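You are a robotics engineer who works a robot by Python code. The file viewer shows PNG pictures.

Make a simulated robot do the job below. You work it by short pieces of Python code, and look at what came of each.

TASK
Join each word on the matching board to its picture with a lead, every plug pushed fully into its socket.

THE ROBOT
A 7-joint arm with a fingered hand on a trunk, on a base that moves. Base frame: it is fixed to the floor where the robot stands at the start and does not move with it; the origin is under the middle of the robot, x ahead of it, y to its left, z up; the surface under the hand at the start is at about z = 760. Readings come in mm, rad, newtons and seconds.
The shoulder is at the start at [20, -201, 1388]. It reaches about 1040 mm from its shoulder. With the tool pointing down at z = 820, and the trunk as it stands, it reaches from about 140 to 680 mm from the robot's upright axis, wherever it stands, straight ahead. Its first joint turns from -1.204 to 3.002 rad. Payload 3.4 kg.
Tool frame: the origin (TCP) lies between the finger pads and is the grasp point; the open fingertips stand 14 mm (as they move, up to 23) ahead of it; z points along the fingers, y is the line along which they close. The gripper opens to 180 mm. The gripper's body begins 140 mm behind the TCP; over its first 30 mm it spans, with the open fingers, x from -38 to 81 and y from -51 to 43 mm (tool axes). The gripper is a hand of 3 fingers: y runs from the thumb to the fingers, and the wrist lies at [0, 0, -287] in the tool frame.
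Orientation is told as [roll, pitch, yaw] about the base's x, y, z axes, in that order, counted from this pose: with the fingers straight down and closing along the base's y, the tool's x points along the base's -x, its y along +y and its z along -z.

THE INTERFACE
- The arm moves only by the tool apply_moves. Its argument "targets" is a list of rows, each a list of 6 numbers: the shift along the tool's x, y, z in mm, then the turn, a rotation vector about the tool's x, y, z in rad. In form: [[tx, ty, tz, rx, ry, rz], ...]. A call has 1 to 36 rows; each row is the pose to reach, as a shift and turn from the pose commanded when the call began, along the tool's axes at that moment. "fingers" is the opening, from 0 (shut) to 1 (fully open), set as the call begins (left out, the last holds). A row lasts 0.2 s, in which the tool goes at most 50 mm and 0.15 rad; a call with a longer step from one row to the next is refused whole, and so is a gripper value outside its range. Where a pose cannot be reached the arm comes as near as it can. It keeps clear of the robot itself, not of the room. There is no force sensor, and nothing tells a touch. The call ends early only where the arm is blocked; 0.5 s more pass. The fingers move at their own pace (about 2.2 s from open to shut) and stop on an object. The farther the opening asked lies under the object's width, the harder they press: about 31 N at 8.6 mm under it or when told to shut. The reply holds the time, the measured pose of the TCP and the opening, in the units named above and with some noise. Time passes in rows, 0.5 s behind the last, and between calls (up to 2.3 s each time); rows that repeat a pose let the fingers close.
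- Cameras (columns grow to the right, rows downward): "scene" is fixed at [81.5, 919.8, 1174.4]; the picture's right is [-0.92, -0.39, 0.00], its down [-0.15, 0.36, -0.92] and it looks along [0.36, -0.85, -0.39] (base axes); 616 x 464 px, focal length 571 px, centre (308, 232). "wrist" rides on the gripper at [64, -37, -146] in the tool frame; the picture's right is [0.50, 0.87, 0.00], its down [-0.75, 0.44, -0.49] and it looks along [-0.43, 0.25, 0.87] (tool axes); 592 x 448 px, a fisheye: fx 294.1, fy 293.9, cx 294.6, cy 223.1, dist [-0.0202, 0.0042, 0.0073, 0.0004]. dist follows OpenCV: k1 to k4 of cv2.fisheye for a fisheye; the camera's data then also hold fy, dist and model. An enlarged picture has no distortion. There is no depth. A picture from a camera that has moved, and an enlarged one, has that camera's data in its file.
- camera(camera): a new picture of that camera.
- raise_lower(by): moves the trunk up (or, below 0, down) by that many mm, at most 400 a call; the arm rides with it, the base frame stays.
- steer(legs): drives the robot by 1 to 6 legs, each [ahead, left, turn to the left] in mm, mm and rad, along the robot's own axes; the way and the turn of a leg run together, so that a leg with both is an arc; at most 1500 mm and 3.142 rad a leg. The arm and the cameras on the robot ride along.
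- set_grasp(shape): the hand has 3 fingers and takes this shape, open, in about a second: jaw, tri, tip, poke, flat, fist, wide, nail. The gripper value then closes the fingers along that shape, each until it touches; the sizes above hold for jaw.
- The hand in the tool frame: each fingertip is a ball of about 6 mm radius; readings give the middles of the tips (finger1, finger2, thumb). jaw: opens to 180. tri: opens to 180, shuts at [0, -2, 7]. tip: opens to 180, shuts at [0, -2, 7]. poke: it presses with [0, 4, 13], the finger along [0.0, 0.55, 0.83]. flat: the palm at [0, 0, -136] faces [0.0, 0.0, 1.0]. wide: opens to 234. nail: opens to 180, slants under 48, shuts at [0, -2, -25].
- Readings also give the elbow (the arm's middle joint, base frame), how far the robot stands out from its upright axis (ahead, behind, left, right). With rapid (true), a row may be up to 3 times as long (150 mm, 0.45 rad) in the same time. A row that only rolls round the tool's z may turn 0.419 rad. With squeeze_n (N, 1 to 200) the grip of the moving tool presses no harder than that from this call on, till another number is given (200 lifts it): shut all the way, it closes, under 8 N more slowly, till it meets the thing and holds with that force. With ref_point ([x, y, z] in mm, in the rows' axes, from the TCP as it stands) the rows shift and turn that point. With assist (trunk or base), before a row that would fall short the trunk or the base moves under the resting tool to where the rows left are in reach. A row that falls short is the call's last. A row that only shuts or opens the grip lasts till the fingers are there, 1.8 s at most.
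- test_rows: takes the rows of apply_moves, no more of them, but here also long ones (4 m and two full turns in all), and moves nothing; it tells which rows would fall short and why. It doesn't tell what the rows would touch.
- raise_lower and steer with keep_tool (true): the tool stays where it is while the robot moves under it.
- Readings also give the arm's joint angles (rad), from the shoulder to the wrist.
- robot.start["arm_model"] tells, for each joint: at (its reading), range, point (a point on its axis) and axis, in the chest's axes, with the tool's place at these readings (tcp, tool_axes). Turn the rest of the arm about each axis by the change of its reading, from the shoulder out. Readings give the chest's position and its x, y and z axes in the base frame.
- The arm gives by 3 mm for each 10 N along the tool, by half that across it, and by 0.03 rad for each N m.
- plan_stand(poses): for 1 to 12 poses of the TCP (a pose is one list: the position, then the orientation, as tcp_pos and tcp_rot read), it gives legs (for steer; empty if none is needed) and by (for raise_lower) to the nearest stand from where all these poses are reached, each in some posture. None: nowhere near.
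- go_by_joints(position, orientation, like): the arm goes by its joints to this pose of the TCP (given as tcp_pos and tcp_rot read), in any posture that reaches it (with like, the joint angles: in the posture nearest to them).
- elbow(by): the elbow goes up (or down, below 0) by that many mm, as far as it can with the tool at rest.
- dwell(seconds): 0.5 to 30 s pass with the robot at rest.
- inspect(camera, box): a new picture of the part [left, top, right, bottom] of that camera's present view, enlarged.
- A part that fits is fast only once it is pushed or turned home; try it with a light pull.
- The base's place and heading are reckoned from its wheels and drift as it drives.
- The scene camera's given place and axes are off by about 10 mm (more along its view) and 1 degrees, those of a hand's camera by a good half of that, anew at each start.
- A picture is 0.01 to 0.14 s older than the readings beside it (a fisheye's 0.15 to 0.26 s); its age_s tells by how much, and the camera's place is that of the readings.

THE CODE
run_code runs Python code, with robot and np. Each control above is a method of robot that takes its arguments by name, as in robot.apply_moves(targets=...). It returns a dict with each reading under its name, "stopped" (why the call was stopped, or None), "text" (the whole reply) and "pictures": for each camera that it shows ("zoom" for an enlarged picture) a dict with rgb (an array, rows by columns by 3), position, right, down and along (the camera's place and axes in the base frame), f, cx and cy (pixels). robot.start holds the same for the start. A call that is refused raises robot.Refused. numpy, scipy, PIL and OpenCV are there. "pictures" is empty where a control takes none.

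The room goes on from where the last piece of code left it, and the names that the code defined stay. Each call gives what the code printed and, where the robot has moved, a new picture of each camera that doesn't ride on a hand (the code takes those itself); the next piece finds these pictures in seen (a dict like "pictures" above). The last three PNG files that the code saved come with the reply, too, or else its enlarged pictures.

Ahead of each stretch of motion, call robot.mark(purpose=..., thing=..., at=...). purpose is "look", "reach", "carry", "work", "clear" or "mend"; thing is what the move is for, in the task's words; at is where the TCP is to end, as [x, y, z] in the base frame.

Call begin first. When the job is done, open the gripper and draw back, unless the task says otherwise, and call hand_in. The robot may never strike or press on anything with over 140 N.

Request:
begin()

```text
The code runs in /workdir/runs/start0.
time: 0.0
tcp_pos: [459.4, -411.3, 1039.2]
tcp_rot: [0.001, 0.001, -0.001]
grip_width: 179.8
shape: jaw
fingertips: [[83.1, 47.8, 7.3], [-83.1, 48.4, 6.6], [0.5, -96.6, 6.6]]
joint angles: [0.794, 1.299, -0.852, 2.098, 1.382, -1.634, -0.85]
elbow: [124.5, -565.1, 1313.1]
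trunk travel left (down, up): [-493.0, 49.0]
robot x, y, heading: [-4.7, 2.1, -0.002]
stands out: [551.0, 256.0, 239.0, 653.0]
chest position: [4.4, -7.6, 1387.2]
chest axes: [[1.0, 0.0, -0.0034], [0.0, 1.0, 0.0057], [0.0034, -0.0057, 1.0]]
at 0 s; pictures: scene
```

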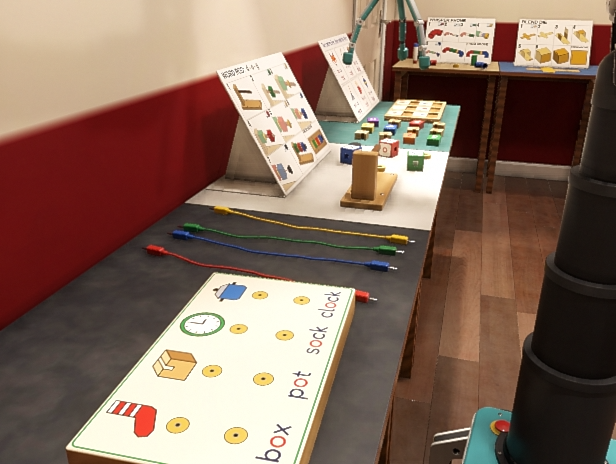

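```python
import numpy as np, json
from PIL import Image
print(robot.start.keys())
print(json.dumps(robot.start['arm_model']))
for k,v in robot.start['pictures'].items():
    print(k,{a:b for a,b in v.items() if a!='rgb'})
r=robot.camera(camera='wrist'); print(r['text'])
w0=r['pictures']['wrist']; print({a:b for a,b in w0.items() if a!='rgb'})
Image.fromarray(w0['rgb']).save('w0.png')
z1=robot.inspect(camera='scene',box=[130,180,430,330])['pictures']['zoom']
z2=robot.inspect(camera='scene',box=[60,250,380,464])['pictures']['zoom']
print({a:b for a,b in z1.items() if a!='rgb'},z1['rgb'].shape)
Image.fromarray(z1['rgb']).save('z1.png');Image.fromarray(z2['rgb']).save('z2.png')
```

```text
dict_keys(['stopped', 'text', 'time', 'tcp_pos', 'tcp_rot', 'grip_width', 'shape', 'fingertips', 'joint angles', 'elbow', 'trunk travel left (down, up)', 'robot x, y, heading', 'stands out', 'chest position', 'chest axes', 'pictures', 'arm_model'])
{"at": [0.79412, 1.29852, -0.85155, 2.09789, 1.38195, -1.63433, -0.84998], "range": [[-1.15192, 2.96706], [-0.40143, 2.56563], [-2.56563, 2.56563], [0.03491, 2.51327], [-2.86234, 2.86234], [-2.00713, 2.00713], [-3.00197, 3.00197]], "point": [[17.3, -118.1, 1.3], [17.3, -193.1, 1.7], [39.5, -304.4, -19.4], [122.7, -557.6, -69.7], [229.0, -506.1, -68.6], [453.7, -396.6, -53.5], [454.0, -397.2, -108.5]], "axis": [[0.0, -1.0, 0.0057], [-0.6995, -0.0041, -0.7146], [0.1921, -0.9642, -0.1826], [0.0727, -0.1715, 0.9825], [0.7492, 0.6597, 0.0597], [0.6603, -0.7509, 0.0111], [0.0045, -0.0109, -0.9999]], "slides": [false, false, false, false, false, false, false], "tcp": [455.0, -399.7, -340.7], "tool_axes": [[-1.0, -0.0005, -0.0045], [-0.0004, 0.9999, -0.0109], [0.0045, -0.0109, -0.9999]]}
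scene {'position': array([  81.5,  919.8, 1174.4]), 'right': array([-0.9197, -0.3926,  0.    ]), 'down': array([-0.1521,  0.3564, -0.9219]), 'along': array([ 0.362 , -0.8478, -0.3875]), 'f': 570.9, 'cx': 308.0, 'cy': 232.0, 'age_s': 0.047}
wrist {'position': array([ 394.7, -448.7, 1184.4]), 'right': array([-5.007e-01,  8.656e-01,  3.000e-04]), 'down': array([0.7539, 0.4358, 0.4916]), 'along': array([ 0.4254,  0.2465, -0.8708]), 'f': 294.1, 'cx': 294.6, 'cy': 223.1, 'fy': 293.9, 'dist': array([-0.0202,  0.0042,  0.0073,  0.0004]), 'model': 'fisheye', 'age_s': 0.18}
taken
{'position': array([ 394.7, -448.7, 1184.4]), 'right': array([-5.007e-01,  8.656e-01,  3.000e-04]), 'down': array([0.7539, 0.4358, 0.4916]), 'along': array([ 0.4254,  0.2465, -0.8708]), 'f': 294.1, 'cx': 294.6, 'cy': 223.1, 'fy': 293.9, 'dist': array([-0.0202,  0.0042,  0.0073,  0.0004]), 'model': 'fisheye', 'age_s': 0.18}
{'position': array([  81.5,  919.8, 1174.4]), 'right': array([-0.9197, -0.3926,  0.    ]), 'down': array([-0.1521,  0.3564, -0.9219]), 'along': array([ 0.362 , -0.8478, -0.3875]), 'f': 1172.1, 'cx': 365.5, 'cy': 184.8, 'age_s': 0.047} (464, 616, 3)
at 0 s; pictures: w0.png, z1.png, z2.png
```

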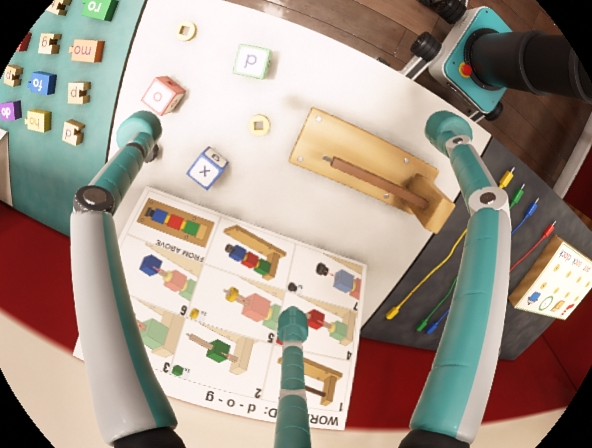

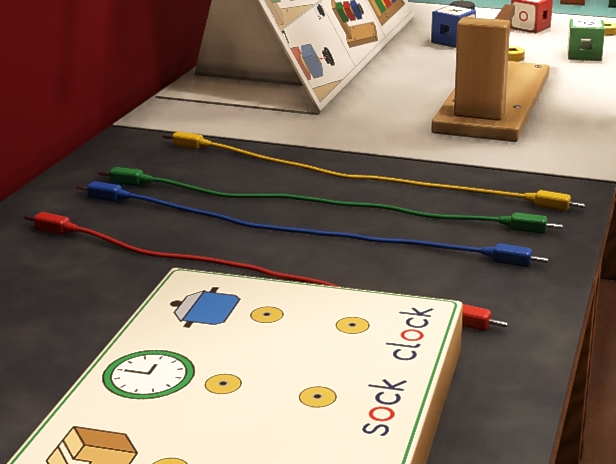

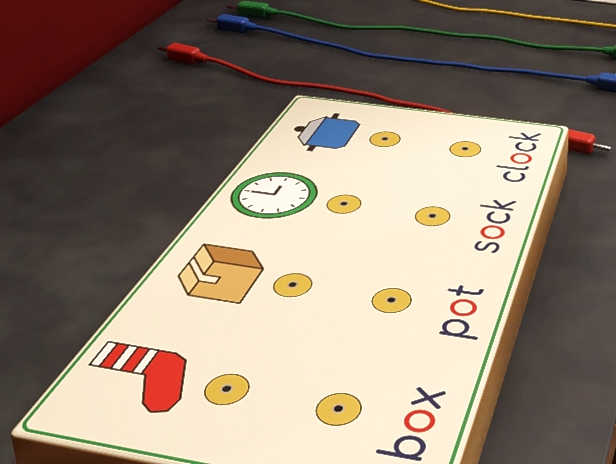

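```python
import cv2
def ray(p,u,v):
    if p.get('model')=='fisheye':
        K=np.array([[p['f'],0,p['cx']],[0,p['fy'],p['cy']],[0,0,1]])
        xd=(u-p['cx'])/p['f']; yd=(v-p['cy'])/p['fy']; td=np.hypot(xd,yd); t=td
        k=p['dist']
        for i in range(20):
            t=td/(1+k[0]*t**2+k[1]*t**4+k[2]*t**6+k[3]*t**8)
        s=np.sin(t)/max(td,1e-9)
        d=xd*s*p['right']+yd*s*p['down']+np.cos(t)*p['along']
    else:
        d=(u-p['cx'])/p['f']*p['right']+(v-p['cy'])/p['f']*p['down']+p['along']
    return np.array(p['position'],float),d/np.linalg.norm(d)
def onz(p,u,v,z):
    o,d=ray(p,u,v); return o+d*(z-o[2])/d[2]
def proj(p,X):
    d=np.array(X,float)-p['position']; x,y,z=d@p['right'],d@p['down'],d@p['along']
    if p.get('model')=='fisheye':
        r=np.hypot(x,y); t=np.arctan2(r,z); k=p['dist']; td=t*(1+k[0]*t**2+k[1]*t**4+k[2]*t**6+k[3]*t**8)
        return np.array([p['cx']+p['f']*td*x/r,p['cy']+p['fy']*td*y/r])
    return np.array([p['cx']+p['f']*x/z,p['cy']+p['f']*y/z])
def tri(rays):
    A=np.zeros((3,3));b=np.zeros(3)
    for o,d in rays:
        M=np.eye(3)-np.outer(d,d);A+=M;b+=M@o
    X=np.linalg.solve(A,b)
    return X,[np.linalg.norm(np.cross(X-o,d)) for o,d in rays]
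np.set_printoptions(precision=1,suppress=True)
def zoom(cam,box,name=None):
    z=robot.inspect(camera=cam,box=[int(b) for b in box])['pictures']['zoom']
    if name: Image.fromarray(z['rgb']).save(name)
    return z
for n,uv in dict(yF=(187,140),yN=(553,200),gF=(127,175),gN=(529,222),bF=(105,190),bN=(513,254),rF=(52,222),rN=(474,318)).items():
    print(n,onz(z1,*uv,767))
for h in (790,800,810):
  print(h)
  for uv in [(385,139),(465,149),(344,204),(432,216),(293,285),(391,300),(227,389),(338,409),(297,96),(567,127),(12,434)]:
    print(uv,onz(z2,*uv,h))
for uv in [(432,232),(418,300),(400,360),(378,464),(186,204),(0,330)]: print(onz(robot.start['pictures']['scene'],*uv,760))
za=zoom('scene',[330,225,433,305],'za.png')
zb=zoom('scene',[135,195,238,272],'zb.png')
zc=zoom('wrist',[470,150,592,330],'zc.png')
```

```text
yF [668.9  -7.3 767. ]
yN [298.6  -4.2 767. ]
gF [671.9  92.9 767. ]
gN [305.2  48.6 767. ]
bF [670.1 130.2 767. ]
bN [300.2 112.1 767. ]
rF [671.1 204.7 767. ]
rN [296.3 221.6 767. ]
790
(385, 139) [413.3 310.9 790. ]
(465, 149) [354.9 301.6 790. ]
(344, 204) [397.9 397.2 790. ]
(432, 216) [339.9 387.6 790. ]
(293, 285) [382.5 483.2 790. ]
(391, 300) [324.7 473.4 790. ]
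(227, 389) [367.4 569.2 790. ]
(338, 409) [309.4 559.6 790. ]
(297, 96) [507.2 277.3 790. ]
(567, 127) [299.5 242.9 790. ]
(12, 434) [443.4 634.8 790. ]
800
(385, 139) [404.6 326.8 800. ]
(465, 149) [347.8 317.7 800. ]
(344, 204) [389.7 410.8 800. ]
(432, 216) [333.2 401.4 800. ]
(293, 285) [374.7 494.5 800. ]
(391, 300) [318.4 485.  800. ]
(227, 389) [360.  578.3 800. ]
(338, 409) [303.4 568.9 800. ]
(297, 96) [496.1 294.  800. ]
(567, 127) [293.8 260.5 800. ]
(12, 434) [434.  642.2 800. ]
810
(385, 139) [396.  342.6 810. ]
(465, 149) [340.7 333.8 810. ]
(344, 204) [381.4 424.4 810. ]
(432, 216) [326.5 415.3 810. ]
(293, 285) [366.9 505.9 810. ]
(391, 300) [312.1 496.7 810. ]
(227, 389) [352.6 587.4 810. ]
(338, 409) [297.5 578.3 810. ]
(297, 96) [485.  310.8 810. ]
(567, 127) [288.1 278.1 810. ]
(12, 434) [424.6 649.6 810. ]
[255. -78. 760.]
[220.4 185.7 760. ]
[206.8 340.1 760. ]
[183.4 511.4 760. ]
[766.7 -26.2 760. ]
[713.3 483.3 760. ]
at 0 s; pictures: za.png, zb.png, zc.png
```

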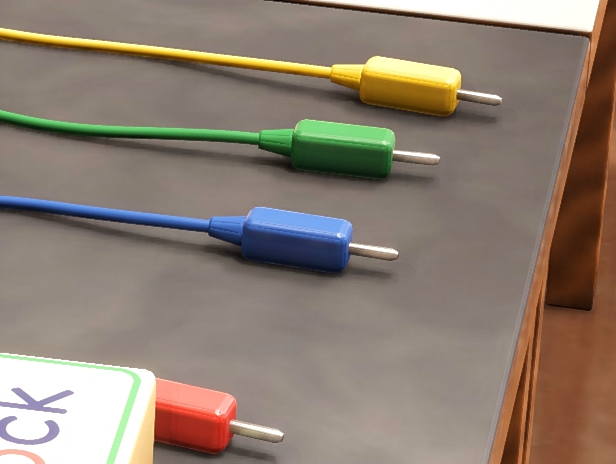

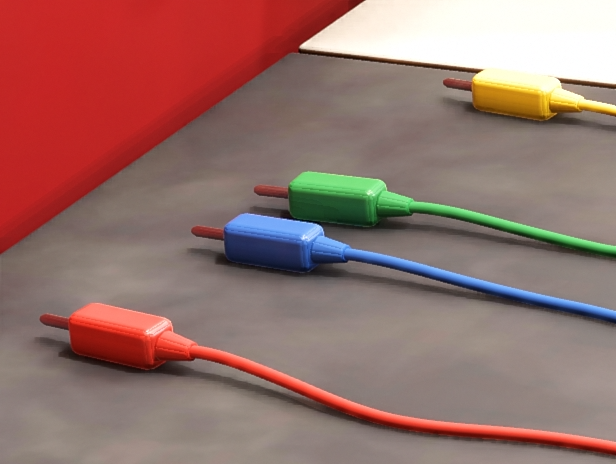

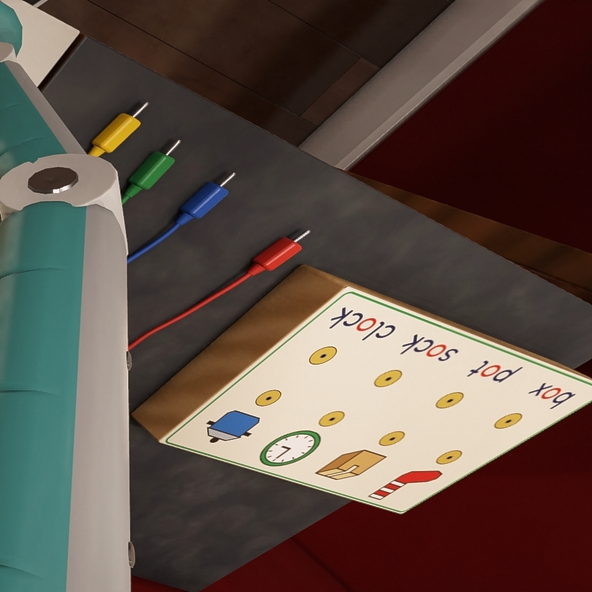

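```python
za2=zoom('scene',[325,0,445,90],'a.png')
zb2=zoom('wrist',[70,90,190,230],'b.png')
zc2=zoom('scene',[360,270,616,464],'c.png')
print({a:b for a,b in zc.items() if a!='rgb'})
```

```text
{'position': array([ 394.7, -448.7, 1184.4]), 'right': array([-0.5,  0.9,  0. ]), 'down': array([0.8, 0.4, 0.5]), 'along': array([ 0.4,  0.2, -0.9]), 'f': 549.4, 'cx': -376.7, 'cy': 235.7, 'age_s': 0.18}
at 0 s; pictures: a.png, b.png, c.png
```

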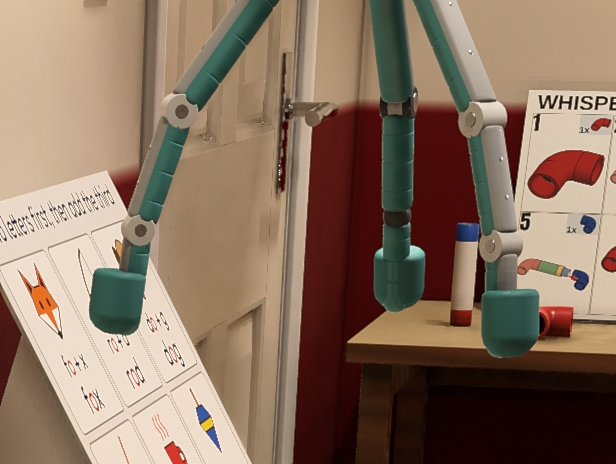

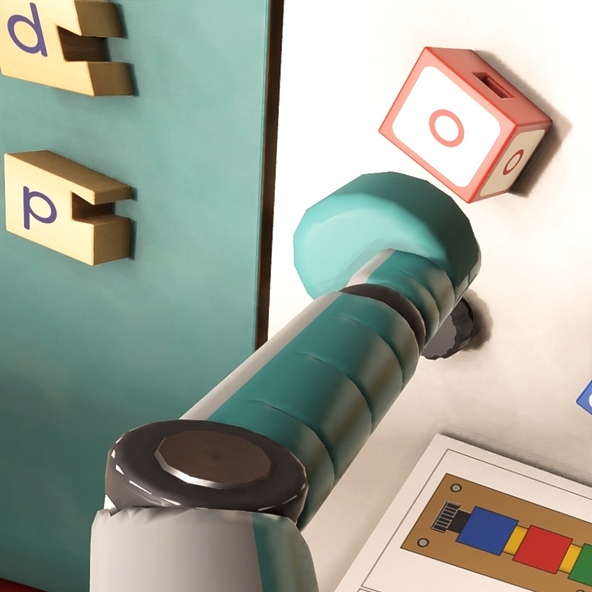

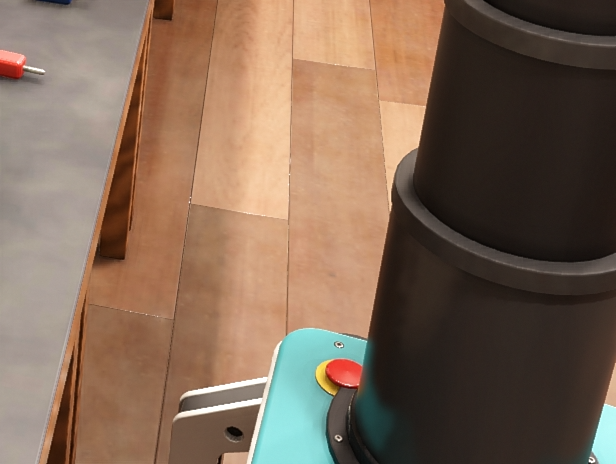

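```python
def crop(z,box,s,name=None,gamma=1.0):
    im=z['rgb'][box[1]:box[3],box[0]:box[2]].astype(float)/255
    im=(im**gamma*255).astype(np.uint8)
    im=cv2.resize(im,None,fx=s,fy=s,interpolation=cv2.INTER_CUBIC)
    if name: Image.fromarray(im).save(name)
    return im
zf=zoom('scene',[335,20,438,97])
print(zf['f'],zf['cx'],zf['cy'])
crop(zf,[20,130,616,360],2,'a.png',0.7)
zg=zoom('wrist',[260,285,330,355],'b.png')
zh=zoom('wrist',[405,95,495,185],'c.png')
```

```text
3414.0 -161.5 1269.6
at 0 s; pictures: a.png, b.png, c.png
```

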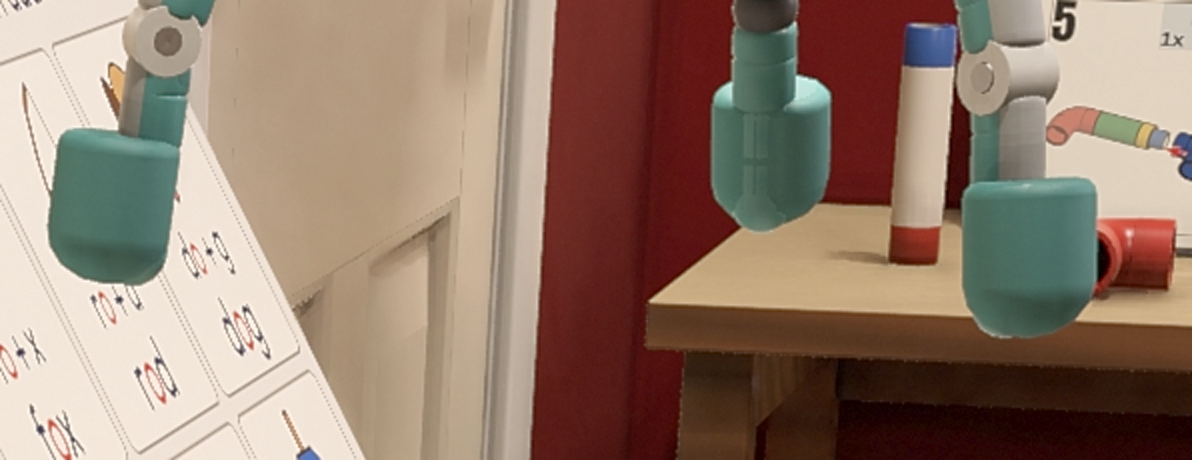

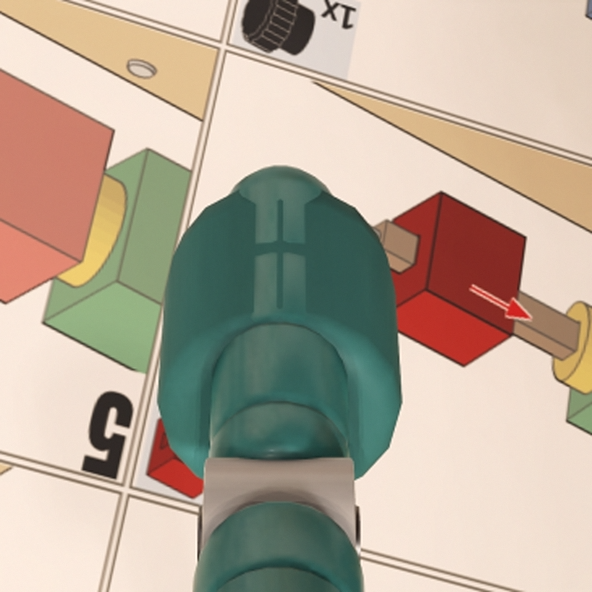

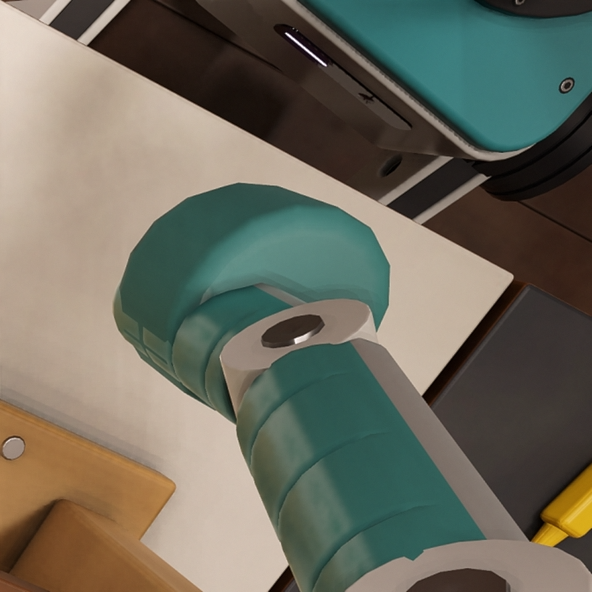

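```python
S={'w_clock':((465,149),(323,355)),'p_pot':((385,139),(268,398)),'w_sock':((432,216),(388,378)),'p_clock':((344,204),(332,418)),
'w_pot':((391,300),(450,400)),'p_box':((293,285),(392,438)),'w_box':((338,409),(508,421)),'p_sock':((227,389),(450,457)),
'c_near':((567,127),(346,285)),'c_far':((297,96),(160,442)),'c_far2':((12,434),(404,514))}
for k,(a,b) in S.items():
    X,e=tri([ray(z2,*a),ray(zc,*b)]); print(k,X,np.round(e,1))
for k,a,b in [('y',(501,100),(147,103)),('g',(439,159),(179,141)),('b',(398,254),(234,174)),('r',(284,437),(309,232))]:
    X,e=tri([ray(za,*a),ray(zc,*b)]); print(k,X,np.round(e,1))
sc=robot.start['pictures']['scene']
print('legs',onz(zc2,112,258,0),onz(zc2,163,18,0), 'base',onz(zc2,175,420,150),onz(zc2,290,330,250))
zp=zoom('scene',[345,238,448,315]); 
crop(zp,[60,20,460,400],3,'a.png',0.8)
print(zp['f'],zp['cx'],zp['cy'])
zs=zoom('scene',[155,385,258,462],'b.png')
zw=zoom('wrist',[500,170,570,250],'c.png')
```

```text
w_clock [363.8 296.  787.7] [6.3 6.3]
p_pot [422.4 305.  788.2] [6. 6.]
w_sock [348.7 382.1 787.2] [6. 6.]
p_clock [406.6 391.4 787.4] [5.3 5.3]
w_pot [333.3 468.6 786.8] [5.8 5.8]
p_box [391.5 477.8 786.8] [5.3 5.3]
w_box [318.2 555.3 786.2] [5.8 5.8]
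p_sock [376.1 564.9 786.5] [5. 5.]
c_near [308.8 235.  785.8] [6.5 6.5]
c_far [516.4 270.3 788.2] [5.1 5.1]
c_far2 [452.4 631.  786.4] [4.2 4.2]
y [284.5 -29.8 754. ] [8.5 8.5]
g [291.4  20.8 754.2] [8.5 8.5]
b [286.2  88.  754.3] [8.5 8.5]
r [285.9 200.3 754.1] [8.4 8.4]
legs [ 395.1 -632.6    0. ] [  485.9 -1375.2     0. ] base [ 229.6 -198.3  150. ] [ 134.4 -258.3  250. ]
3414.0 -221.3 -34.1
at 0 s; pictures: a.png, b.png, c.png
```

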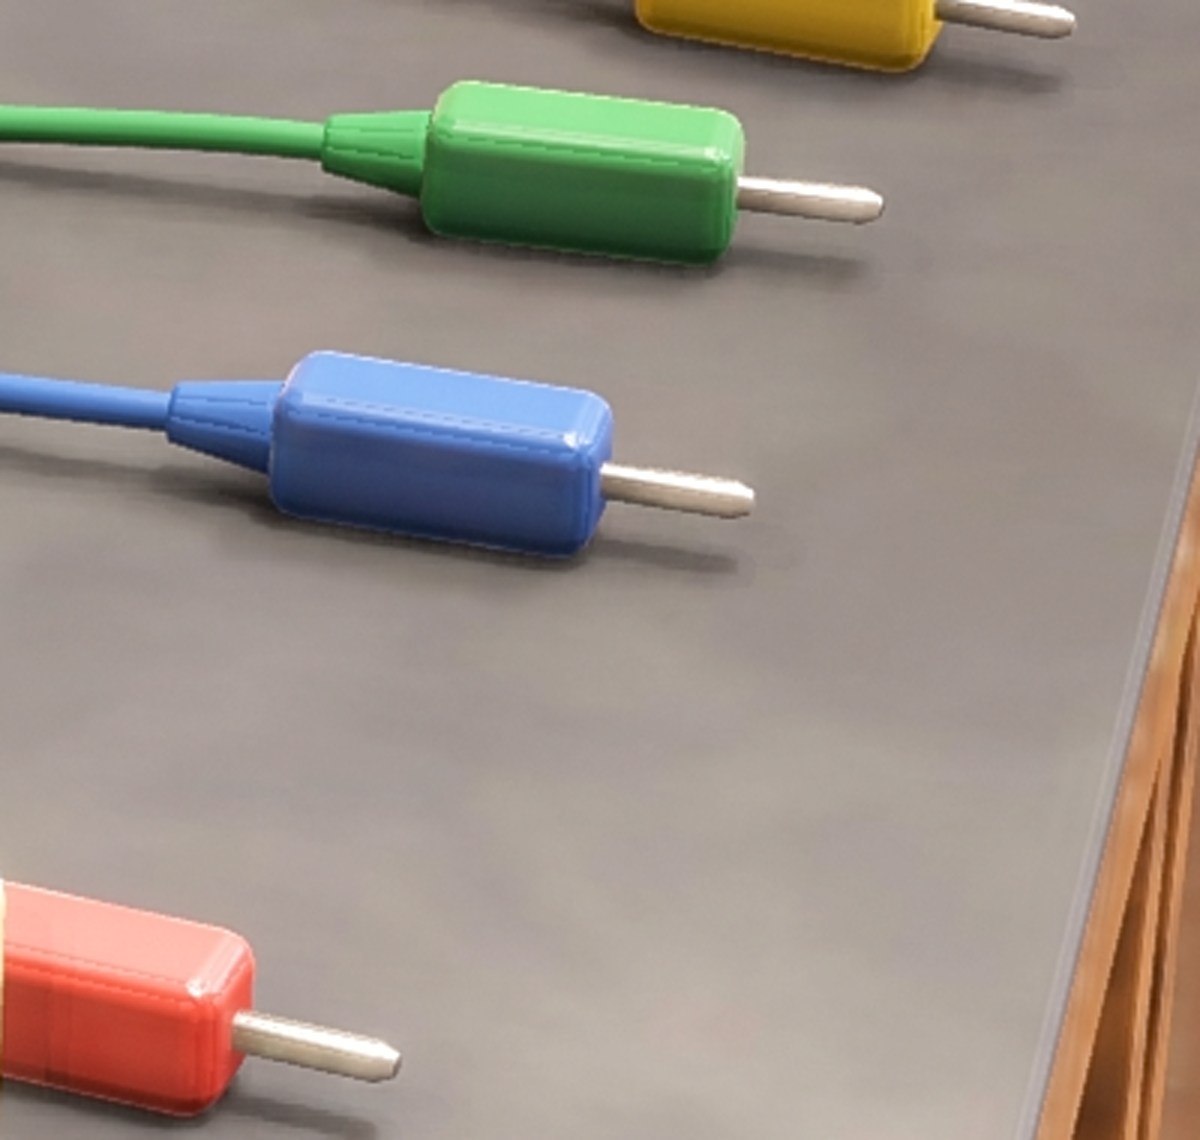

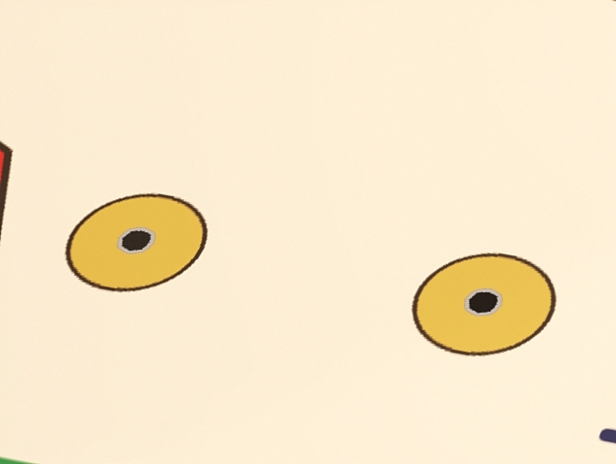

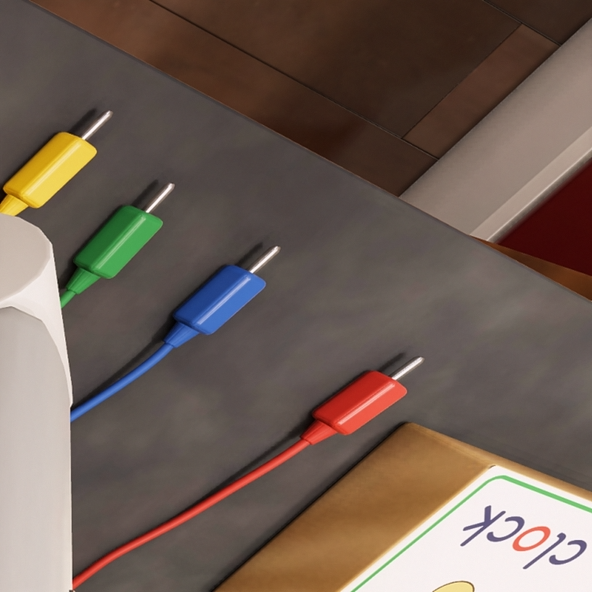

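```python
from scipy.spatial.transform import Rotation as Rot
from scipy.optimize import least_squares
AM=robot.start['arm_model']
q0=np.array(AM['at']); AX=np.array(AM['axis']); AX/=np.linalg.norm(AX,axis=1)[:,None]; PT=np.array(AM['point']); RG=np.array(AM['range'])
T0p=np.array(AM['tcp']); T0R=np.array(AM['tool_axes']).T
RD=np.diag([-1.,1,-1])
def rpy2R(r): return Rot.from_euler('xyz',r).as_matrix()@RD
def R2rpy(R): return Rot.from_matrix(R@RD.T).as_euler('xyz')
def rod(a,t):
    K=np.array([[0,-a[2],a[1]],[a[2],0,-a[0]],[-a[1],a[0],0]]); return np.eye(3)+np.sin(t)*K+(1-np.cos(t))*K@K
def fk(q,full=False):
    R=np.eye(3);t=np.zeros(3);ps=[];ax=[]
    for i in range(7):
        ps.append(R@PT[i]+t);ax.append(R@AX[i])
        Ri=rod(AX[i],q[i]-q0[i]); t=R@(PT[i]-Ri@PT[i])+t; R=R@Ri
    if full: return R@T0p+t,R@T0R,np.array(ps),np.array(ax)
    return R@T0p+t,R@T0R
MID=RG.mean(1);HW=(RG[:,1]-RG[:,0])/2
def ik(p,R,q,it=60,null=0.15):
    q=q.copy()
    for k in range(it):
        P,Q,ps,ax=fk(q,True)
        e=np.r_[(p-P)/300,Rot.from_matrix(R@Q.T).as_rotvec()]
        J=np.vstack([np.cross(ax,P-ps).T/300,ax.T])
        Ji=J.T@np.linalg.inv(J@J.T+1e-3*np.eye(6))
        s=(q-MID)/HW
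        dq=Ji@e+(np.eye(7)-Ji@J)@(-null*s**3*(k<it-8))
        m=np.abs(dq).max()
        if m>.3:dq*=.3/m
        q=np.clip(q+dq,RG[:,0],RG[:,1])
    return q,np.linalg.norm(e),ps
def Rz(t): return rod([0,0,1.],t)
Z=np.array([0,0,1.])
FAZ={'T':-90,'F1':30,'F2':150}
def graspR(p,u,a,third):
    a=np.radians(a); z=np.sin(a)*p-np.cos(a)*u; f=np.cos(a)*p+np.sin(a)*u
    R=np.c_[f,np.cross(z,f),z]
    return R@Rz(-np.radians(FAZ[third]))
def hv(d): return np.array([np.cos(np.radians(d)),np.sin(np.radians(d)),0])
def tochest(p,R,b):
    M=Rz(-b[2]); return M@(p-np.array([b[0],b[1],b[3]]))-np.array([9,-9.7,0]),M@R
def path(poses,b,q):
    out=[]
    for i in range(len(poses)-1):
        (p0,R0),(p1,R1)=poses[i],poses[i+1]; rv=Rot.from_matrix(R1@R0.T).as_rotvec()
        for s in np.linspace(0,1,7)[1:]:
            q,e,ps=ik(*tochest(p0+s*(p1-p0),Rot.from_rotvec(rv*s).as_matrix()@R0,b),q,it=25)
        out.append((q,e,ps))
    return out
np.set_printoptions(precision=2,suppress=True,linewidth=150)
for b in [(-60,450,0.11,1387),(-100,350,0.11,1387),(-60,450,0.11,1250),(-60,300,0.5,1387),(-60,550,-0.3,1387)]:
  for third in ['T','F1']:
    print(b,third)
    st=(np.array([b[0],b[1],0])+Rz(b[2])@np.array([464,-413,0])+[0,0,1039+b[3]-1387],Rz(b[2])@RD)
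    poses=[st,(np.array([310,210,760.]),graspR(hv(180),Z,50,third)),(np.array([360,310,820.]),graspR(-Z,hv(200),50,third)),
      (np.array([620,220,760.]),graspR(hv(-15),Z,50,third)),(np.array([400,400,820.]),graspR(-Z,hv(-45),50,third))]
    for q,e,ps in path(poses,b,q0): print('  ',q,round(e,3),'elbow',ps[3].round(),'wr',ps[5].round())
```

```text
(-60, 450, 0.11, 1387) T
   [ 0.84  0.59 -1.47  1.11  1.67 -1.74  0.61] 0.0 elbow [ 271. -382. -220.] wr [ 551. -294. -442.]
   [-0.06  0.99 -1.08  2.13 -0.34 -0.87  1.3 ] 0.0 elbow [  20. -501. -232.] wr [ 214. -219. -347.]
   [ 0.47  0.65 -1.27  1.34 -0.29 -0.93 -1.33] 0.0 elbow [ 174. -402. -283.] wr [ 437. -214. -442.]
   [ 0.76  0.64 -1.13  1.45  1.67 -1.41 -1.65] 0.0 elbow [ 252. -399. -225.] wr [ 558. -235. -347.]
(-60, 450, 0.11, 1387) F1
   [ 0.83  0.59 -1.44  1.11  1.65 -1.75 -1.49] 0.0 elbow [ 269. -382. -222.] wr [ 551. -294. -442.]
   [ 0.03  1.02 -1.19  2.12 -0.36 -0.88 -0.72] 0.0 elbow [  37. -508. -221.] wr [ 214. -219. -347.]
   [ 0.98  0.67 -2.11  1.38 -0.09 -0.98 -2.91] 0.0 elbow [ 272. -412. -188.] wr [ 437. -214. -442.]
   [ 0.72  0.62 -1.07  1.45  1.63 -1.44 -3.  ] 0.74 elbow [ 247. -396. -233.] wr [ 558. -234. -347.]
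(-100, 350, 0.11, 1387) T
   [ 0.88  0.31 -1.43  0.82  1.64 -1.79  0.6 ] 0.0 elbow [ 311. -283. -233.] wr [ 602. -199. -442.]
   [ 0.13  0.72 -1.17  2.04 -0.25 -1.06  1.16] 0.0 elbow [  71. -426. -302.] wr [ 264. -124. -347.]
   [ 0.59  0.41 -1.33  1.15 -0.24 -0.98 -1.36] 0.0 elbow [ 226. -321. -297.] wr [ 487. -119. -442.]
   [ 0.84  0.37 -1.14  1.2   1.62 -1.43 -1.63] 0.0 elbow [ 302. -308. -233.] wr [ 609. -140. -347.]
(-100, 350, 0.11, 1387) F1
   [ 0.87  0.31 -1.41  0.82  1.62 -1.8  -1.49] 0.0 elbow [ 309. -283. -234.] wr [ 602. -199. -442.]
   [ 0.22  0.76 -1.28  2.04 -0.25 -1.06 -0.84] 0.0 elbow [  92. -436. -288.] wr [ 264. -124. -347.]
   [ 1.03  0.42 -2.17  1.22  0.1  -1.   -2.93] 0.0 elbow [ 320. -328. -197.] wr [ 487. -119. -442.]
   [ 0.83  0.37 -1.12  1.2   1.6  -1.44 -3.  ] 0.722 elbow [ 300. -307. -235.] wr [ 608. -139. -347.]
(-60, 450, 0.11, 1250) T
   [ 1.08  0.82 -1.57  1.54  1.9  -1.79  0.84] 0.0 elbow [ 270. -454. -130.] wr [ 551. -294. -305.]
   [ 0.19  1.2  -1.21  2.51 -0.15 -1.11  1.31] 0.0 elbow [  60. -542. -157.] wr [ 214. -219. -210.]
   [ 0.62  0.84 -1.31  1.77 -0.07 -1.18 -1.45] 0.0 elbow [ 187. -461. -219.] wr [ 437. -214. -305.]
   [ 0.95  0.79 -1.17  1.73  1.84 -1.46 -1.44] 0.0 elbow [ 262. -447. -155.] wr [ 558. -235. -210.]
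(-60, 450, 0.11, 1250) F1
   [ 1.05  0.82 -1.53  1.54  1.87 -1.82 -1.25] 0.0 elbow [ 266. -454. -137.] wr [ 551. -294. -305.]
   [ 0.25  1.22 -1.28  2.51 -0.16 -1.11 -0.76] 0.0 elbow [  66. -544. -151.] wr [ 214. -219. -210.]
   [ 1.32  0.82 -2.26  1.8   0.08 -1.12 -3.  ] 0.001 elbow [ 284. -459.  -85.] wr [ 437. -214. -305.]
   [ 0.73  0.69 -0.84  1.73  1.68 -1.67 -3.  ] 0.493 elbow [ 241. -423. -213.] wr [ 558. -234. -210.]
(-60, 300, 0.5, 1387) T
   [ 0.65  0.83 -1.29  1.41  1.79 -1.54  0.92] 0.0 elbow [ 195. -458. -216.] wr [ 466. -352. -442.]
   [-0.16  0.8  -1.04  2.15 -0.49 -1.24  1.51] 0.0 elbow [ -13. -451. -284.] wr [ 182. -155. -347.]
   [ 0.34  0.73 -1.2   1.49 -0.25 -1.24 -1.12] 0.0 elbow [ 132. -430. -281.] wr [ 390. -235. -442.]
   [ 0.55  0.81 -0.96  1.65  1.61 -1.19 -1.37] 0.0 elbow [ 182. -455. -229.] wr [ 495. -300. -347.]
(-60, 300, 0.5, 1387) F1
   [ 0.62  0.83 -1.24  1.41  1.76 -1.57 -1.17] 0.0 elbow [ 190. -457. -221.] wr [ 466. -352. -442.]
   [-0.03  0.86 -1.2   2.15 -0.47 -1.27 -0.48] 0.0 elbow [  21. -468. -269.] wr [ 182. -155. -347.]
   [ 0.82  0.8  -1.92  1.54  0.01 -1.28 -2.83] 0.0 elbow [ 222. -449. -203.] wr [ 390. -235. -442.]
   [ 0.58  0.82 -1.    1.66  1.63 -1.17 -3.  ] 0.459 elbow [ 186. -459. -222.] wr [ 494. -300. -347.]
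(-60, 550, -0.3, 1387) T
   [ 0.96 -0.1  -1.7   0.13  1.53 -1.81 -0.03] 0.07 elbow [ 336. -181. -216.] wr [ 638. -142. -423.]
   [ 2.54 -0.4  -0.56  0.03  2.16 -1.32 -3.  ] 4.729 elbow [226. -25. 280.] wr [508. 103. 477.]
   [ 2.72 -0.4  -1.71  0.03  1.34 -1.68 -3.  ] 4.085 elbow [148. -12. 317.] wr [258.  55. 662.]
   [ 1.25 -0.4  -1.08  0.03  1.44 -1.61 -2.79] 0.814 elbow [348. -17. -92.] wr [ 680.   49. -237.]
(-60, 550, -0.3, 1387) F1
   [ 0.96 -0.11 -1.72  0.11  1.53 -1.81 -2.13] 0.069 elbow [ 336. -177. -216.] wr [ 638. -141. -423.]
   [ 2.97 -0.4  -1.1   0.03  1.63 -1.92 -3.  ] 3.841 elbow [ 61. -15. 341.] wr [167.  60. 686.]
   [ 2.97 -0.4  -1.01  0.03  1.68 -1.73 -3.  ] 4.524 elbow [ 59. -16. 342.] wr [172.  63. 684.]
   [ 2.97 -0.4  -1.06  0.03  1.61 -1.9  -3.  ] 3.95 elbow [ 61. -15. 342.] wr [166.  59. 687.]
at 0 s; pictures: none, as the robot has not moved
```

```python
print(onz(zc,480,215,0), proj(sc,[290,-50,0]),proj(sc,[180,880,300]))
sc0=sc
robot.mark(purpose='reach',thing='red lead',at=[447,90,1039])
r=robot.steer(legs=[[-30,450,0.11]]); print(r['text'])
w1=robot.camera(camera='wrist')['pictures']['wrist']; Image.fromarray(w1['rgb']).save('a.png')
last=r
```

```text
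[-116.67 1656.44    0.  ] [387.76 529.67] [ 203.16 1318.54]
time: 7.0
tcp_pos: [446.2, 28.3, 1039.5]
tcp_rot: [0.002, 0.003, 0.081]
grip_width: 179.8
shape: jaw
fingertips: [[83.1, 47.8, 7.3], [-83.1, 48.4, 6.6], [0.5, -96.6, 6.6]]
joint angles: [0.794, 1.299, -0.852, 2.096, 1.384, -1.634, -0.852]
elbow: [128.4, -150.3, 1314.1]
trunk travel left (down, up): [-493.0, 49.0]
robot x, y, heading: [-44.8, 404.0, 0.082]
stands out: [551.0, 263.0, 264.0, 653.0]
chest position: [-41.5, 393.5, 1387.0]
chest axes: [[0.9966, 0.0818, -0.0034], [-0.0818, 0.9966, 0.0056], [0.0038, -0.0053, 1.0]]
stopped in leg 1: the robot was blocked (the scanner: something stands in the base's way); the commanded pose is now the measured one
at 7 s; pictures: scene, a.png
```

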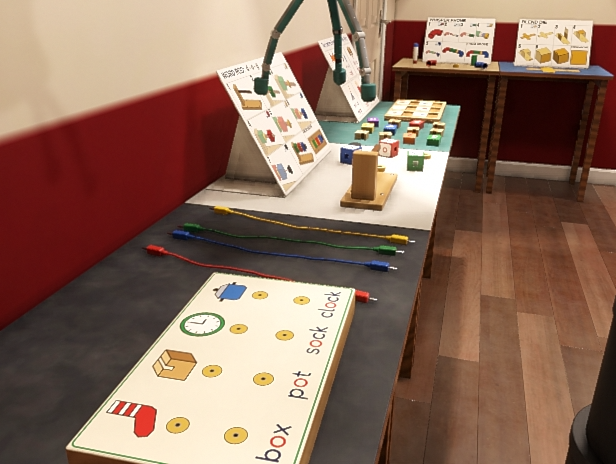

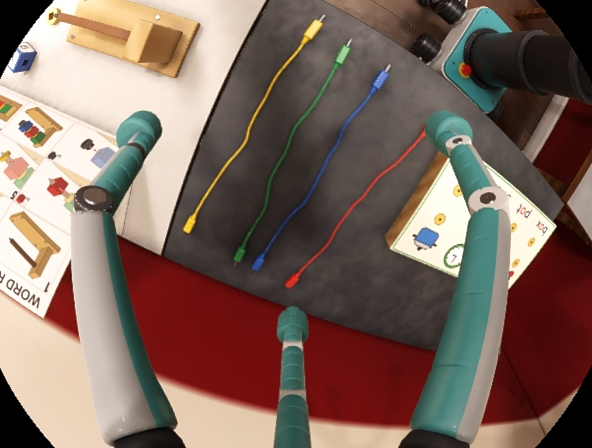

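```python
def zat(cam,X,size,ref=None,name=None):
    p=ref if ref is not None else robot.camera(camera=cam)['pictures'][cam]
    u,v=proj(p,X); H,W=p['rgb'].shape[:2]
    w=size; h=size*H/W if cam=='scene' else size
    l=np.clip(u-w/2,0,W-w); t=np.clip(v-h/2,0,H-h)
    return zoom(cam,[round(l),round(t),round(l+w),round(t+h)],name)
A1=zoom('wrist',[295,5,400,110],'a.png')
A2=zoom('wrist',[175,185,305,315],'b.png')
A3=zoom('wrist',[380,150,570,320],'c.png')
for A in (A1,A2,A3): print(A['rgb'].shape,A['f'],A['cx'],A['cy'],A['position'],repr(A['right'].tolist()))
print(w1['position'],w1['right'].tolist(), robot.camera(camera='wrist').keys())
B=(-44.8,404,0.082,1387)
third='T'
st=(np.array(last['tcp_pos']),rpy2R(last['tcp_rot']))
poses=[st,(np.array([320,-20,760.]),graspR(hv(180),Z,50,third)),(np.array([320,560,820.]),graspR(-Z,hv(220),50,third)),
      (np.array([620,220,760.]),graspR(hv(-15),Z,50,third)),(np.array([380,570,820.]),graspR(-Z,hv(-60),50,third)),(np.array([380,570,820.]),graspR(-Z,hv(-120),50,third))]
for q,e,ps in path(poses,B,q0): print('  ',q,round(e,3),'elbow',ps[3].round(),'wr',ps[5].round())
```

```text
(592, 592, 3) 1016.9 52.5 1004.8 [ 385.6  -14.5 1184.9] [-0.5697, 0.8218, 0.0022]
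(592, 592, 3) 1219.0 547.2 169.7 [ 385.6  -14.5 1184.9] [-0.5697, 0.8218, 0.0022]
(592, 592, 3) 504.8 -151.3 261.1 [ 385.6  -14.5 1184.9] [-0.5697, 0.8218, 0.0022]
[ 385.6  -14.5 1184.9] [-0.5697, 0.8218, 0.0022] dict_keys(['stopped', 'text', 'taken', 'pictures'])
   [ 0.8   0.67 -1.4   0.8   1.53 -1.79  0.19] 0.0 elbow [ 253. -408. -216.] wr [ 539. -461. -442.]
   [ 0.14  0.37 -1.34  1.95 -0.28 -1.11  0.85] 0.0 elbow [  78. -305. -363.] wr [ 217.   29. -347.]
   [ 0.48  0.56 -1.31  1.35 -0.31 -1.01 -1.34] 0.0 elbow [ 185. -373. -296.] wr [ 431. -154. -442.]
   [ 0.7   0.34 -1.2   1.55  1.38 -1.17 -1.1 ] 0.0 elbow [ 266. -296. -275.] wr [ 507.  -27. -347.]
   [ 0.22  0.37 -1.14  1.9   0.21 -0.96  0.25] 0.0 elbow [ 113. -309. -354.] wr [ 323.  -12. -347.]
at 7 s; pictures: a.png, b.png, c.png
```

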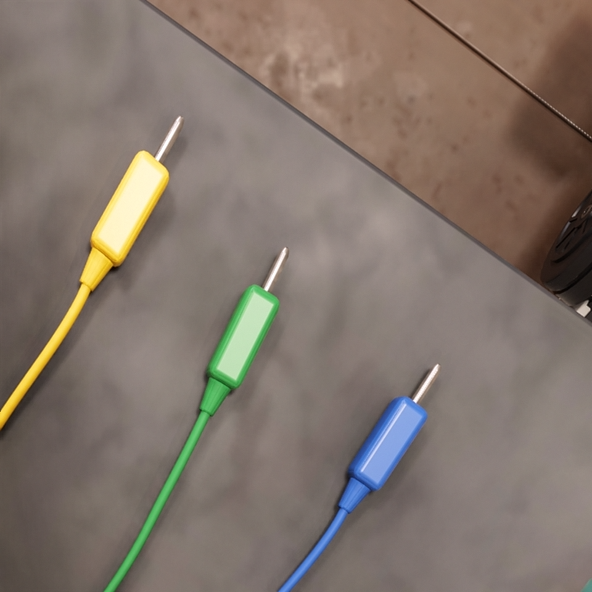

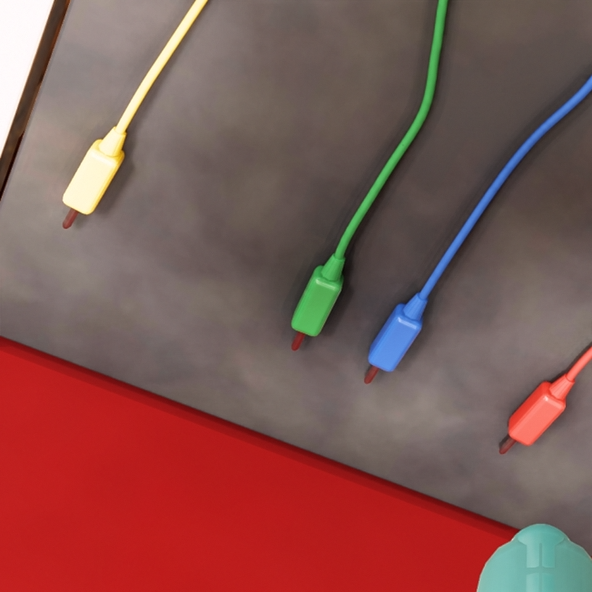

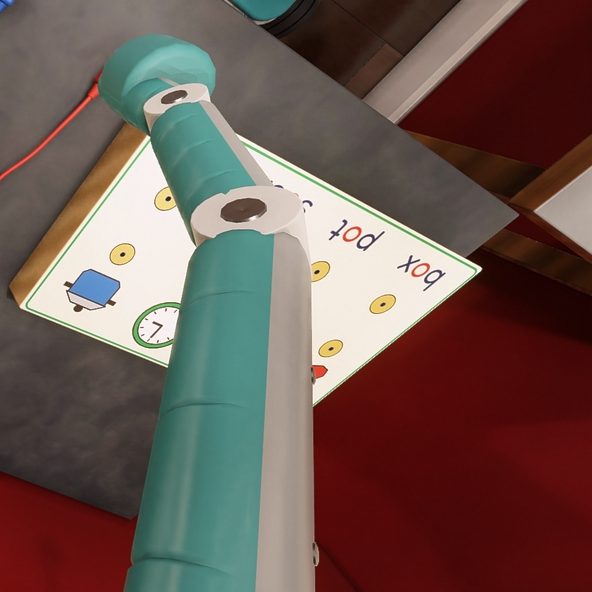

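```python
from scipy.spatial import ConvexHull
from scipy.ndimage import map_coordinates, gaussian_filter
CAL={'scene':np.zeros(6),'wrist':np.zeros(6)}
def camname(p): return 'scene' if np.linalg.norm(np.array(p['position'])-[81.5,919.8,1174.4])<1 else 'wrist'
def cal(p,c=None,extra=None):
    c=CAL[camname(p)] if c is None else c
    if extra is not None: c=c+extra
    M=np.c_[p['right'],p['down'],p['along']]; U,_,Vt=np.linalg.svd(M); M=U@Vt
    q=dict(p); q['position']=np.array(p['position'])+M@c[:3]; M2=M@Rot.from_rotvec(c[3:]).as_matrix()
    q['right'],q['down'],q['along']=M2.T; return q
def projN(p,X):
    d=np.atleast_2d(X)-p['position']; z=d@p['along']
    return np.c_[p['cx']+p['f']*(d@p['right'])/z,p['cy']+p['f']*(d@p['down'])/z],z
DIM=dict(L=15.,W=6.,r=2.,pin=14.,pr=1.9,sl=10.,s0=4.,s1=2.3)
def sph(c,r,n=60):
    i=np.arange(n)+.5; ph=np.arccos(1-2*i/n); th=np.pi*(1+5**.5)*i
    return np.array(c)+r*np.c_[np.cos(th)*np.sin(ph),np.sin(th)*np.sin(ph),np.cos(ph)]
def ring(x,r,n=32):
    t=np.arange(n)*2*np.pi/n; return np.c_[np.full(n,x),r*np.cos(t),r*np.sin(t)]
def parts(D=None):
    D=D or DIM; L,W,r=D['L'],D['W'],D['r']
    body=np.vstack([sph([a*(L-r),b*(W-r),c*(W-r)],r,300) for a in(-1,1) for b in(-1,1) for c in(-1,1)])
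    pin=np.vstack([ring(L,D['pr']),ring(L+D['pin']-1.5,D['pr']),ring(L+D['pin'],D['pr']*.55)])
    rel=np.vstack([ring(-L,D['s0']),ring(-L-D['sl'],D['s1'])])
    return [body,pin,rel]
PARTS=parts()
def outline(p,c,R,step=3,use=(0,1,2)):
    hs=[]
    for P in PARTS:
        uv,_=projN(p,c+P@R.T); h=ConvexHull(uv); hs.append((P,uv,h))
    X=[];N=[];K=[]
    for k,(P,uv,h) in enumerate(hs):
        if k not in use: continue
        v=h.vertices; v2=np.roll(v,-1); ln=np.linalg.norm(uv[v2]-uv[v],axis=1); cum=np.r_[0,np.cumsum(ln)]
        for s in np.arange(0,cum[-1],step):
            i=np.searchsorted(cum,s,side='right')-1; t=(s-cum[i])/ln[i]
            a=uv[v[i]]*(1-t)+uv[v2[i]]*t; d=(uv[v2[i]]-uv[v[i]])/ln[i]
            if any((hs[j][2].equations@np.r_[a,1]).max()<1.5 for j in range(3) if j!=k): continue
            x=P[v[i]]*(1-t)+P[v2[i]]*t
            if k==2 and x[0]<-DIM['L']-DIM['sl']+.01: continue
            X.append(x);N.append([d[1],-d[0]]);K.append(k)
    return np.array(X),np.array(N),np.array(K)
def edges(p,c,R,rng,use=(0,1,2),mask=None):
    X,N,K=outline(p,c,R,use=use); uv,_=projN(p,c+X@R.T)
    if '_sm' not in p: p['_sm']=gaussian_filter(np.sqrt(p['rgb'].astype(float)/255)*255,(0.8,0.8,0))
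    s=np.arange(-rng-1,rng+1.01,.5); pts=uv[:,None,:]+s[None,:,None]*N[:,None,:]
    v=np.stack([map_coordinates(p['_sm'][...,k],[pts[...,1],pts[...,0]],order=1,mode='nearest') for k in range(3)],-1)
    dv=v[:,2:]-v[:,:-2]; m=dv.mean(-1,keepdims=True)
    g=np.sqrt(((dv-m)**2).sum(-1)*4+m[...,0]**2*np.where(K==1,2,.5)[:,None])
    ss=s[1:-1]; gw=g*np.exp(-.5*(ss/(rng*1.0))**2); i=np.clip(gw.argmax(1),1,len(ss)-2); a=np.arange(len(i))
    g0,g1,g2=g[a,i-1],g[a,i],g[a,i+1]; off=np.clip(.5*(g0-g2)/np.minimum(g0-2*g1+g2,-1e-6),-1,1)*.5
    E=uv+(ss[i]+off)[:,None]*N; H,W=p['rgb'].shape[:2]
    ok=(g1>6)&(E[:,0]>2)&(E[:,0]<W-3)&(E[:,1]>2)&(E[:,1]<H-3)&(i>1)&(i<len(ss)-2)
    if mask is not None: ok&=mask(uv,X)
    return X[ok],N[ok],E[ok]
def fitplug(ps,c,R,sig=(20,20,20,.3,.3,.3),rngs=(8,6,4,3,2,2),use=(0,1,2),masks=None):
    c0,R0=np.array(c,float),R.copy(); x=np.zeros(6); sig=np.array(sig,float)
    f=lambda x:(c0+x[:3],R0@Rot.from_rotvec(x[3:]).as_matrix())
    for rng in rngs:
        ob=[edges(p,*f(x),rng,use,masks[i] if masks else None) for i,p in enumerate(ps)]
        def res(x):
            c,R=f(x); e=np.concatenate([((projN(p,c+X@R.T)[0]-E)*N).sum(1) for p,(X,N,E) in zip(ps,ob)])
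            sc_=rng/4; return np.r_[np.sign(e)*sc_*np.sqrt(np.log1p((e/sc_)**2))/1.5,x/sig]
        s=least_squares(res,x,x_scale=[1,1,1,.03,.03,.03]); x=s.x
    return f(x)+(dict(n=[len(o[0]) for o in ob],rms=np.median(np.abs(s.fun[:-6]))*1.5),)
def plugR(p,u=Z):
    p=p/np.linalg.norm(p); y=np.cross(u,p); y/=np.linalg.norm(y); return np.c_[p,y,np.cross(p,y)]
def tile(p,c,R=None,half=32,out=400,marks=(),gamma=1.):
    uv,z=projN(p,c); h=half*p['f']/z[0]; s=out/(2*h); o=uv[0]-h
    im=cv2.warpAffine(((p['rgb']/255.)**gamma*255).astype(np.uint8),np.array([[s,0,-o[0]*s],[0,s,-o[1]*s]]),(out,out),flags=cv2.INTER_CUBIC)
    if R is not None:
        X,N,K=outline(p,c,R,step=5/s)
        for a in (projN(p,c+X@R.T)[0]-o)*s: cv2.circle(im,(int(a[0]*16),int(a[1]*16)),12,(255,0,255),-1,cv2.LINE_AA,4)
    for m in marks:
        a=(projN(p,m)[0][0]-o)*s; cv2.drawMarker(im,(int(round(a[0])),int(round(a[1]))),(0,255,255),cv2.MARKER_CROSS,11,1)
    return im
def sheet(ims,name,cols=4):
    while len(ims)%cols and len(ims)>cols: ims=ims+[ims[0]*0]
    Image.fromarray(np.vstack([np.hstack(ims[i:i+cols]) for i in range(0,len(ims),cols)])).save(name)
def fromclicks(p,tip,rear,z):
    a=onz(p,*tip,z); b=onz(p,*rear,z); d=(a-b)/np.linalg.norm(a-b); return (a+b)/2-2*d,plugR(d)
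CL={'yN':[(A1,(181,117),(85,287)),(za,(501,100),(331,72)),(zw,(111,112),(-2,228))],
'gN':[(A1,(287,248),(206,413)),(za,(439,159),(260,139)),(zw,(173,184),(70,291))],
'bN':[(A1,(438,365),(345,510)),(za,(398,254),(210,227)),(zw,(278,247),(169,344))],
'rN':[(zw,(423,358),(304,439))],
'yF':[(A2,(66,228),(120,129)),(zb,(444,83),(582,104))],
'gF':[(A2,(294,350),(339,256)),(zb,(255,189),(413,207))],
'bF':[(A2,(367,383),(423,296)),(zb,(192,231),(348,254))],
'rF':[(A2,(501,452),(571,376)),(zb,(40,319),(194,351))]}
ims=[];FIT={}
for k,l in CL.items():
    for p,a,b in l:
        c,R=fromclicks(p,a,b,760); 
        c,R,inf=fitplug([p],c,R,sig=(20,20,.01,.001,.001,.2)); FIT.setdefault(k,[]).append((p,c,R))
        print(k,c,np.degrees(np.arctan2(R[1,0],R[0,0])).round(1),inf); ims.append(tile(p,c,R,out=300))
sheet(ims,'a.png',5)
```

```text
yN [317.9  -29.46 760.  ] -178.7 {'n': [118], 'rms': np.float64(0.5706169968097312)}
yN [302.54 -18.98 760.  ] 177.6 {'n': [124], 'rms': np.float64(0.42143918544108694)}
yN [322.37 -34.79 760.  ] -177.7 {'n': [100], 'rms': np.float64(0.5416732805953082)}
gN [324.25  24.44 760.  ] -171.9 {'n': [107], 'rms': np.float64(0.47549708527425527)}
gN [309.08  35.26 760.  ] -174.4 {'n': [129], 'rms': np.float64(0.4517902808691012)}
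gN [328.57  19.9  760.  ] -169.9 {'n': [102], 'rms': np.float64(0.5101055332562797)}
bN [318.83  88.92 760.  ] -177.1 {'n': [111], 'rms': np.float64(0.4758221999429061)}
bN [303.93 100.74 760.  ] -176.4 {'n': [140], 'rms': np.float64(0.510411712905072)}
bN [323.37  83.97 760.  ] -173.3 {'n': [104], 'rms': np.float64(0.43190659167511924)}
rN [322.73 192.03 760.  ] -178.5 {'n': [95], 'rms': np.float64(0.4742621315936101)}
yF [687.82 -25.57 760.  ] 1.8 {'n': [81], 'rms': np.float64(0.5494044818582998)}
yF [678.15 -23.58 760.  ] 0.7 {'n': [101], 'rms': np.float64(0.4309528343558183)}
gF [689.74  78.56 760.  ] 7.8 {'n': [76], 'rms': np.float64(0.5378517757774719)}
gF [681.05  81.07 760.  ] 8.3 {'n': [105], 'rms': np.float64(0.3805621236645369)}
bF [687.45 115.86 760.  ] 4.0 {'n': [75], 'rms': np.float64(0.5104346214568038)}
bF [679.02 118.83 760.  ] 4.4 {'n': [110], 'rms': np.float64(0.562025362589043)}
rF [687.72 190.19 760.  ] -0.7 {'n': [75], 'rms': np.float64(0.4035025142266784)}
rF [679.96 194.01 760.  ] -0.9 {'n': [107], 'rms': np.float64(0.46231249123624957)}
at 7 s; pictures: a.png
```

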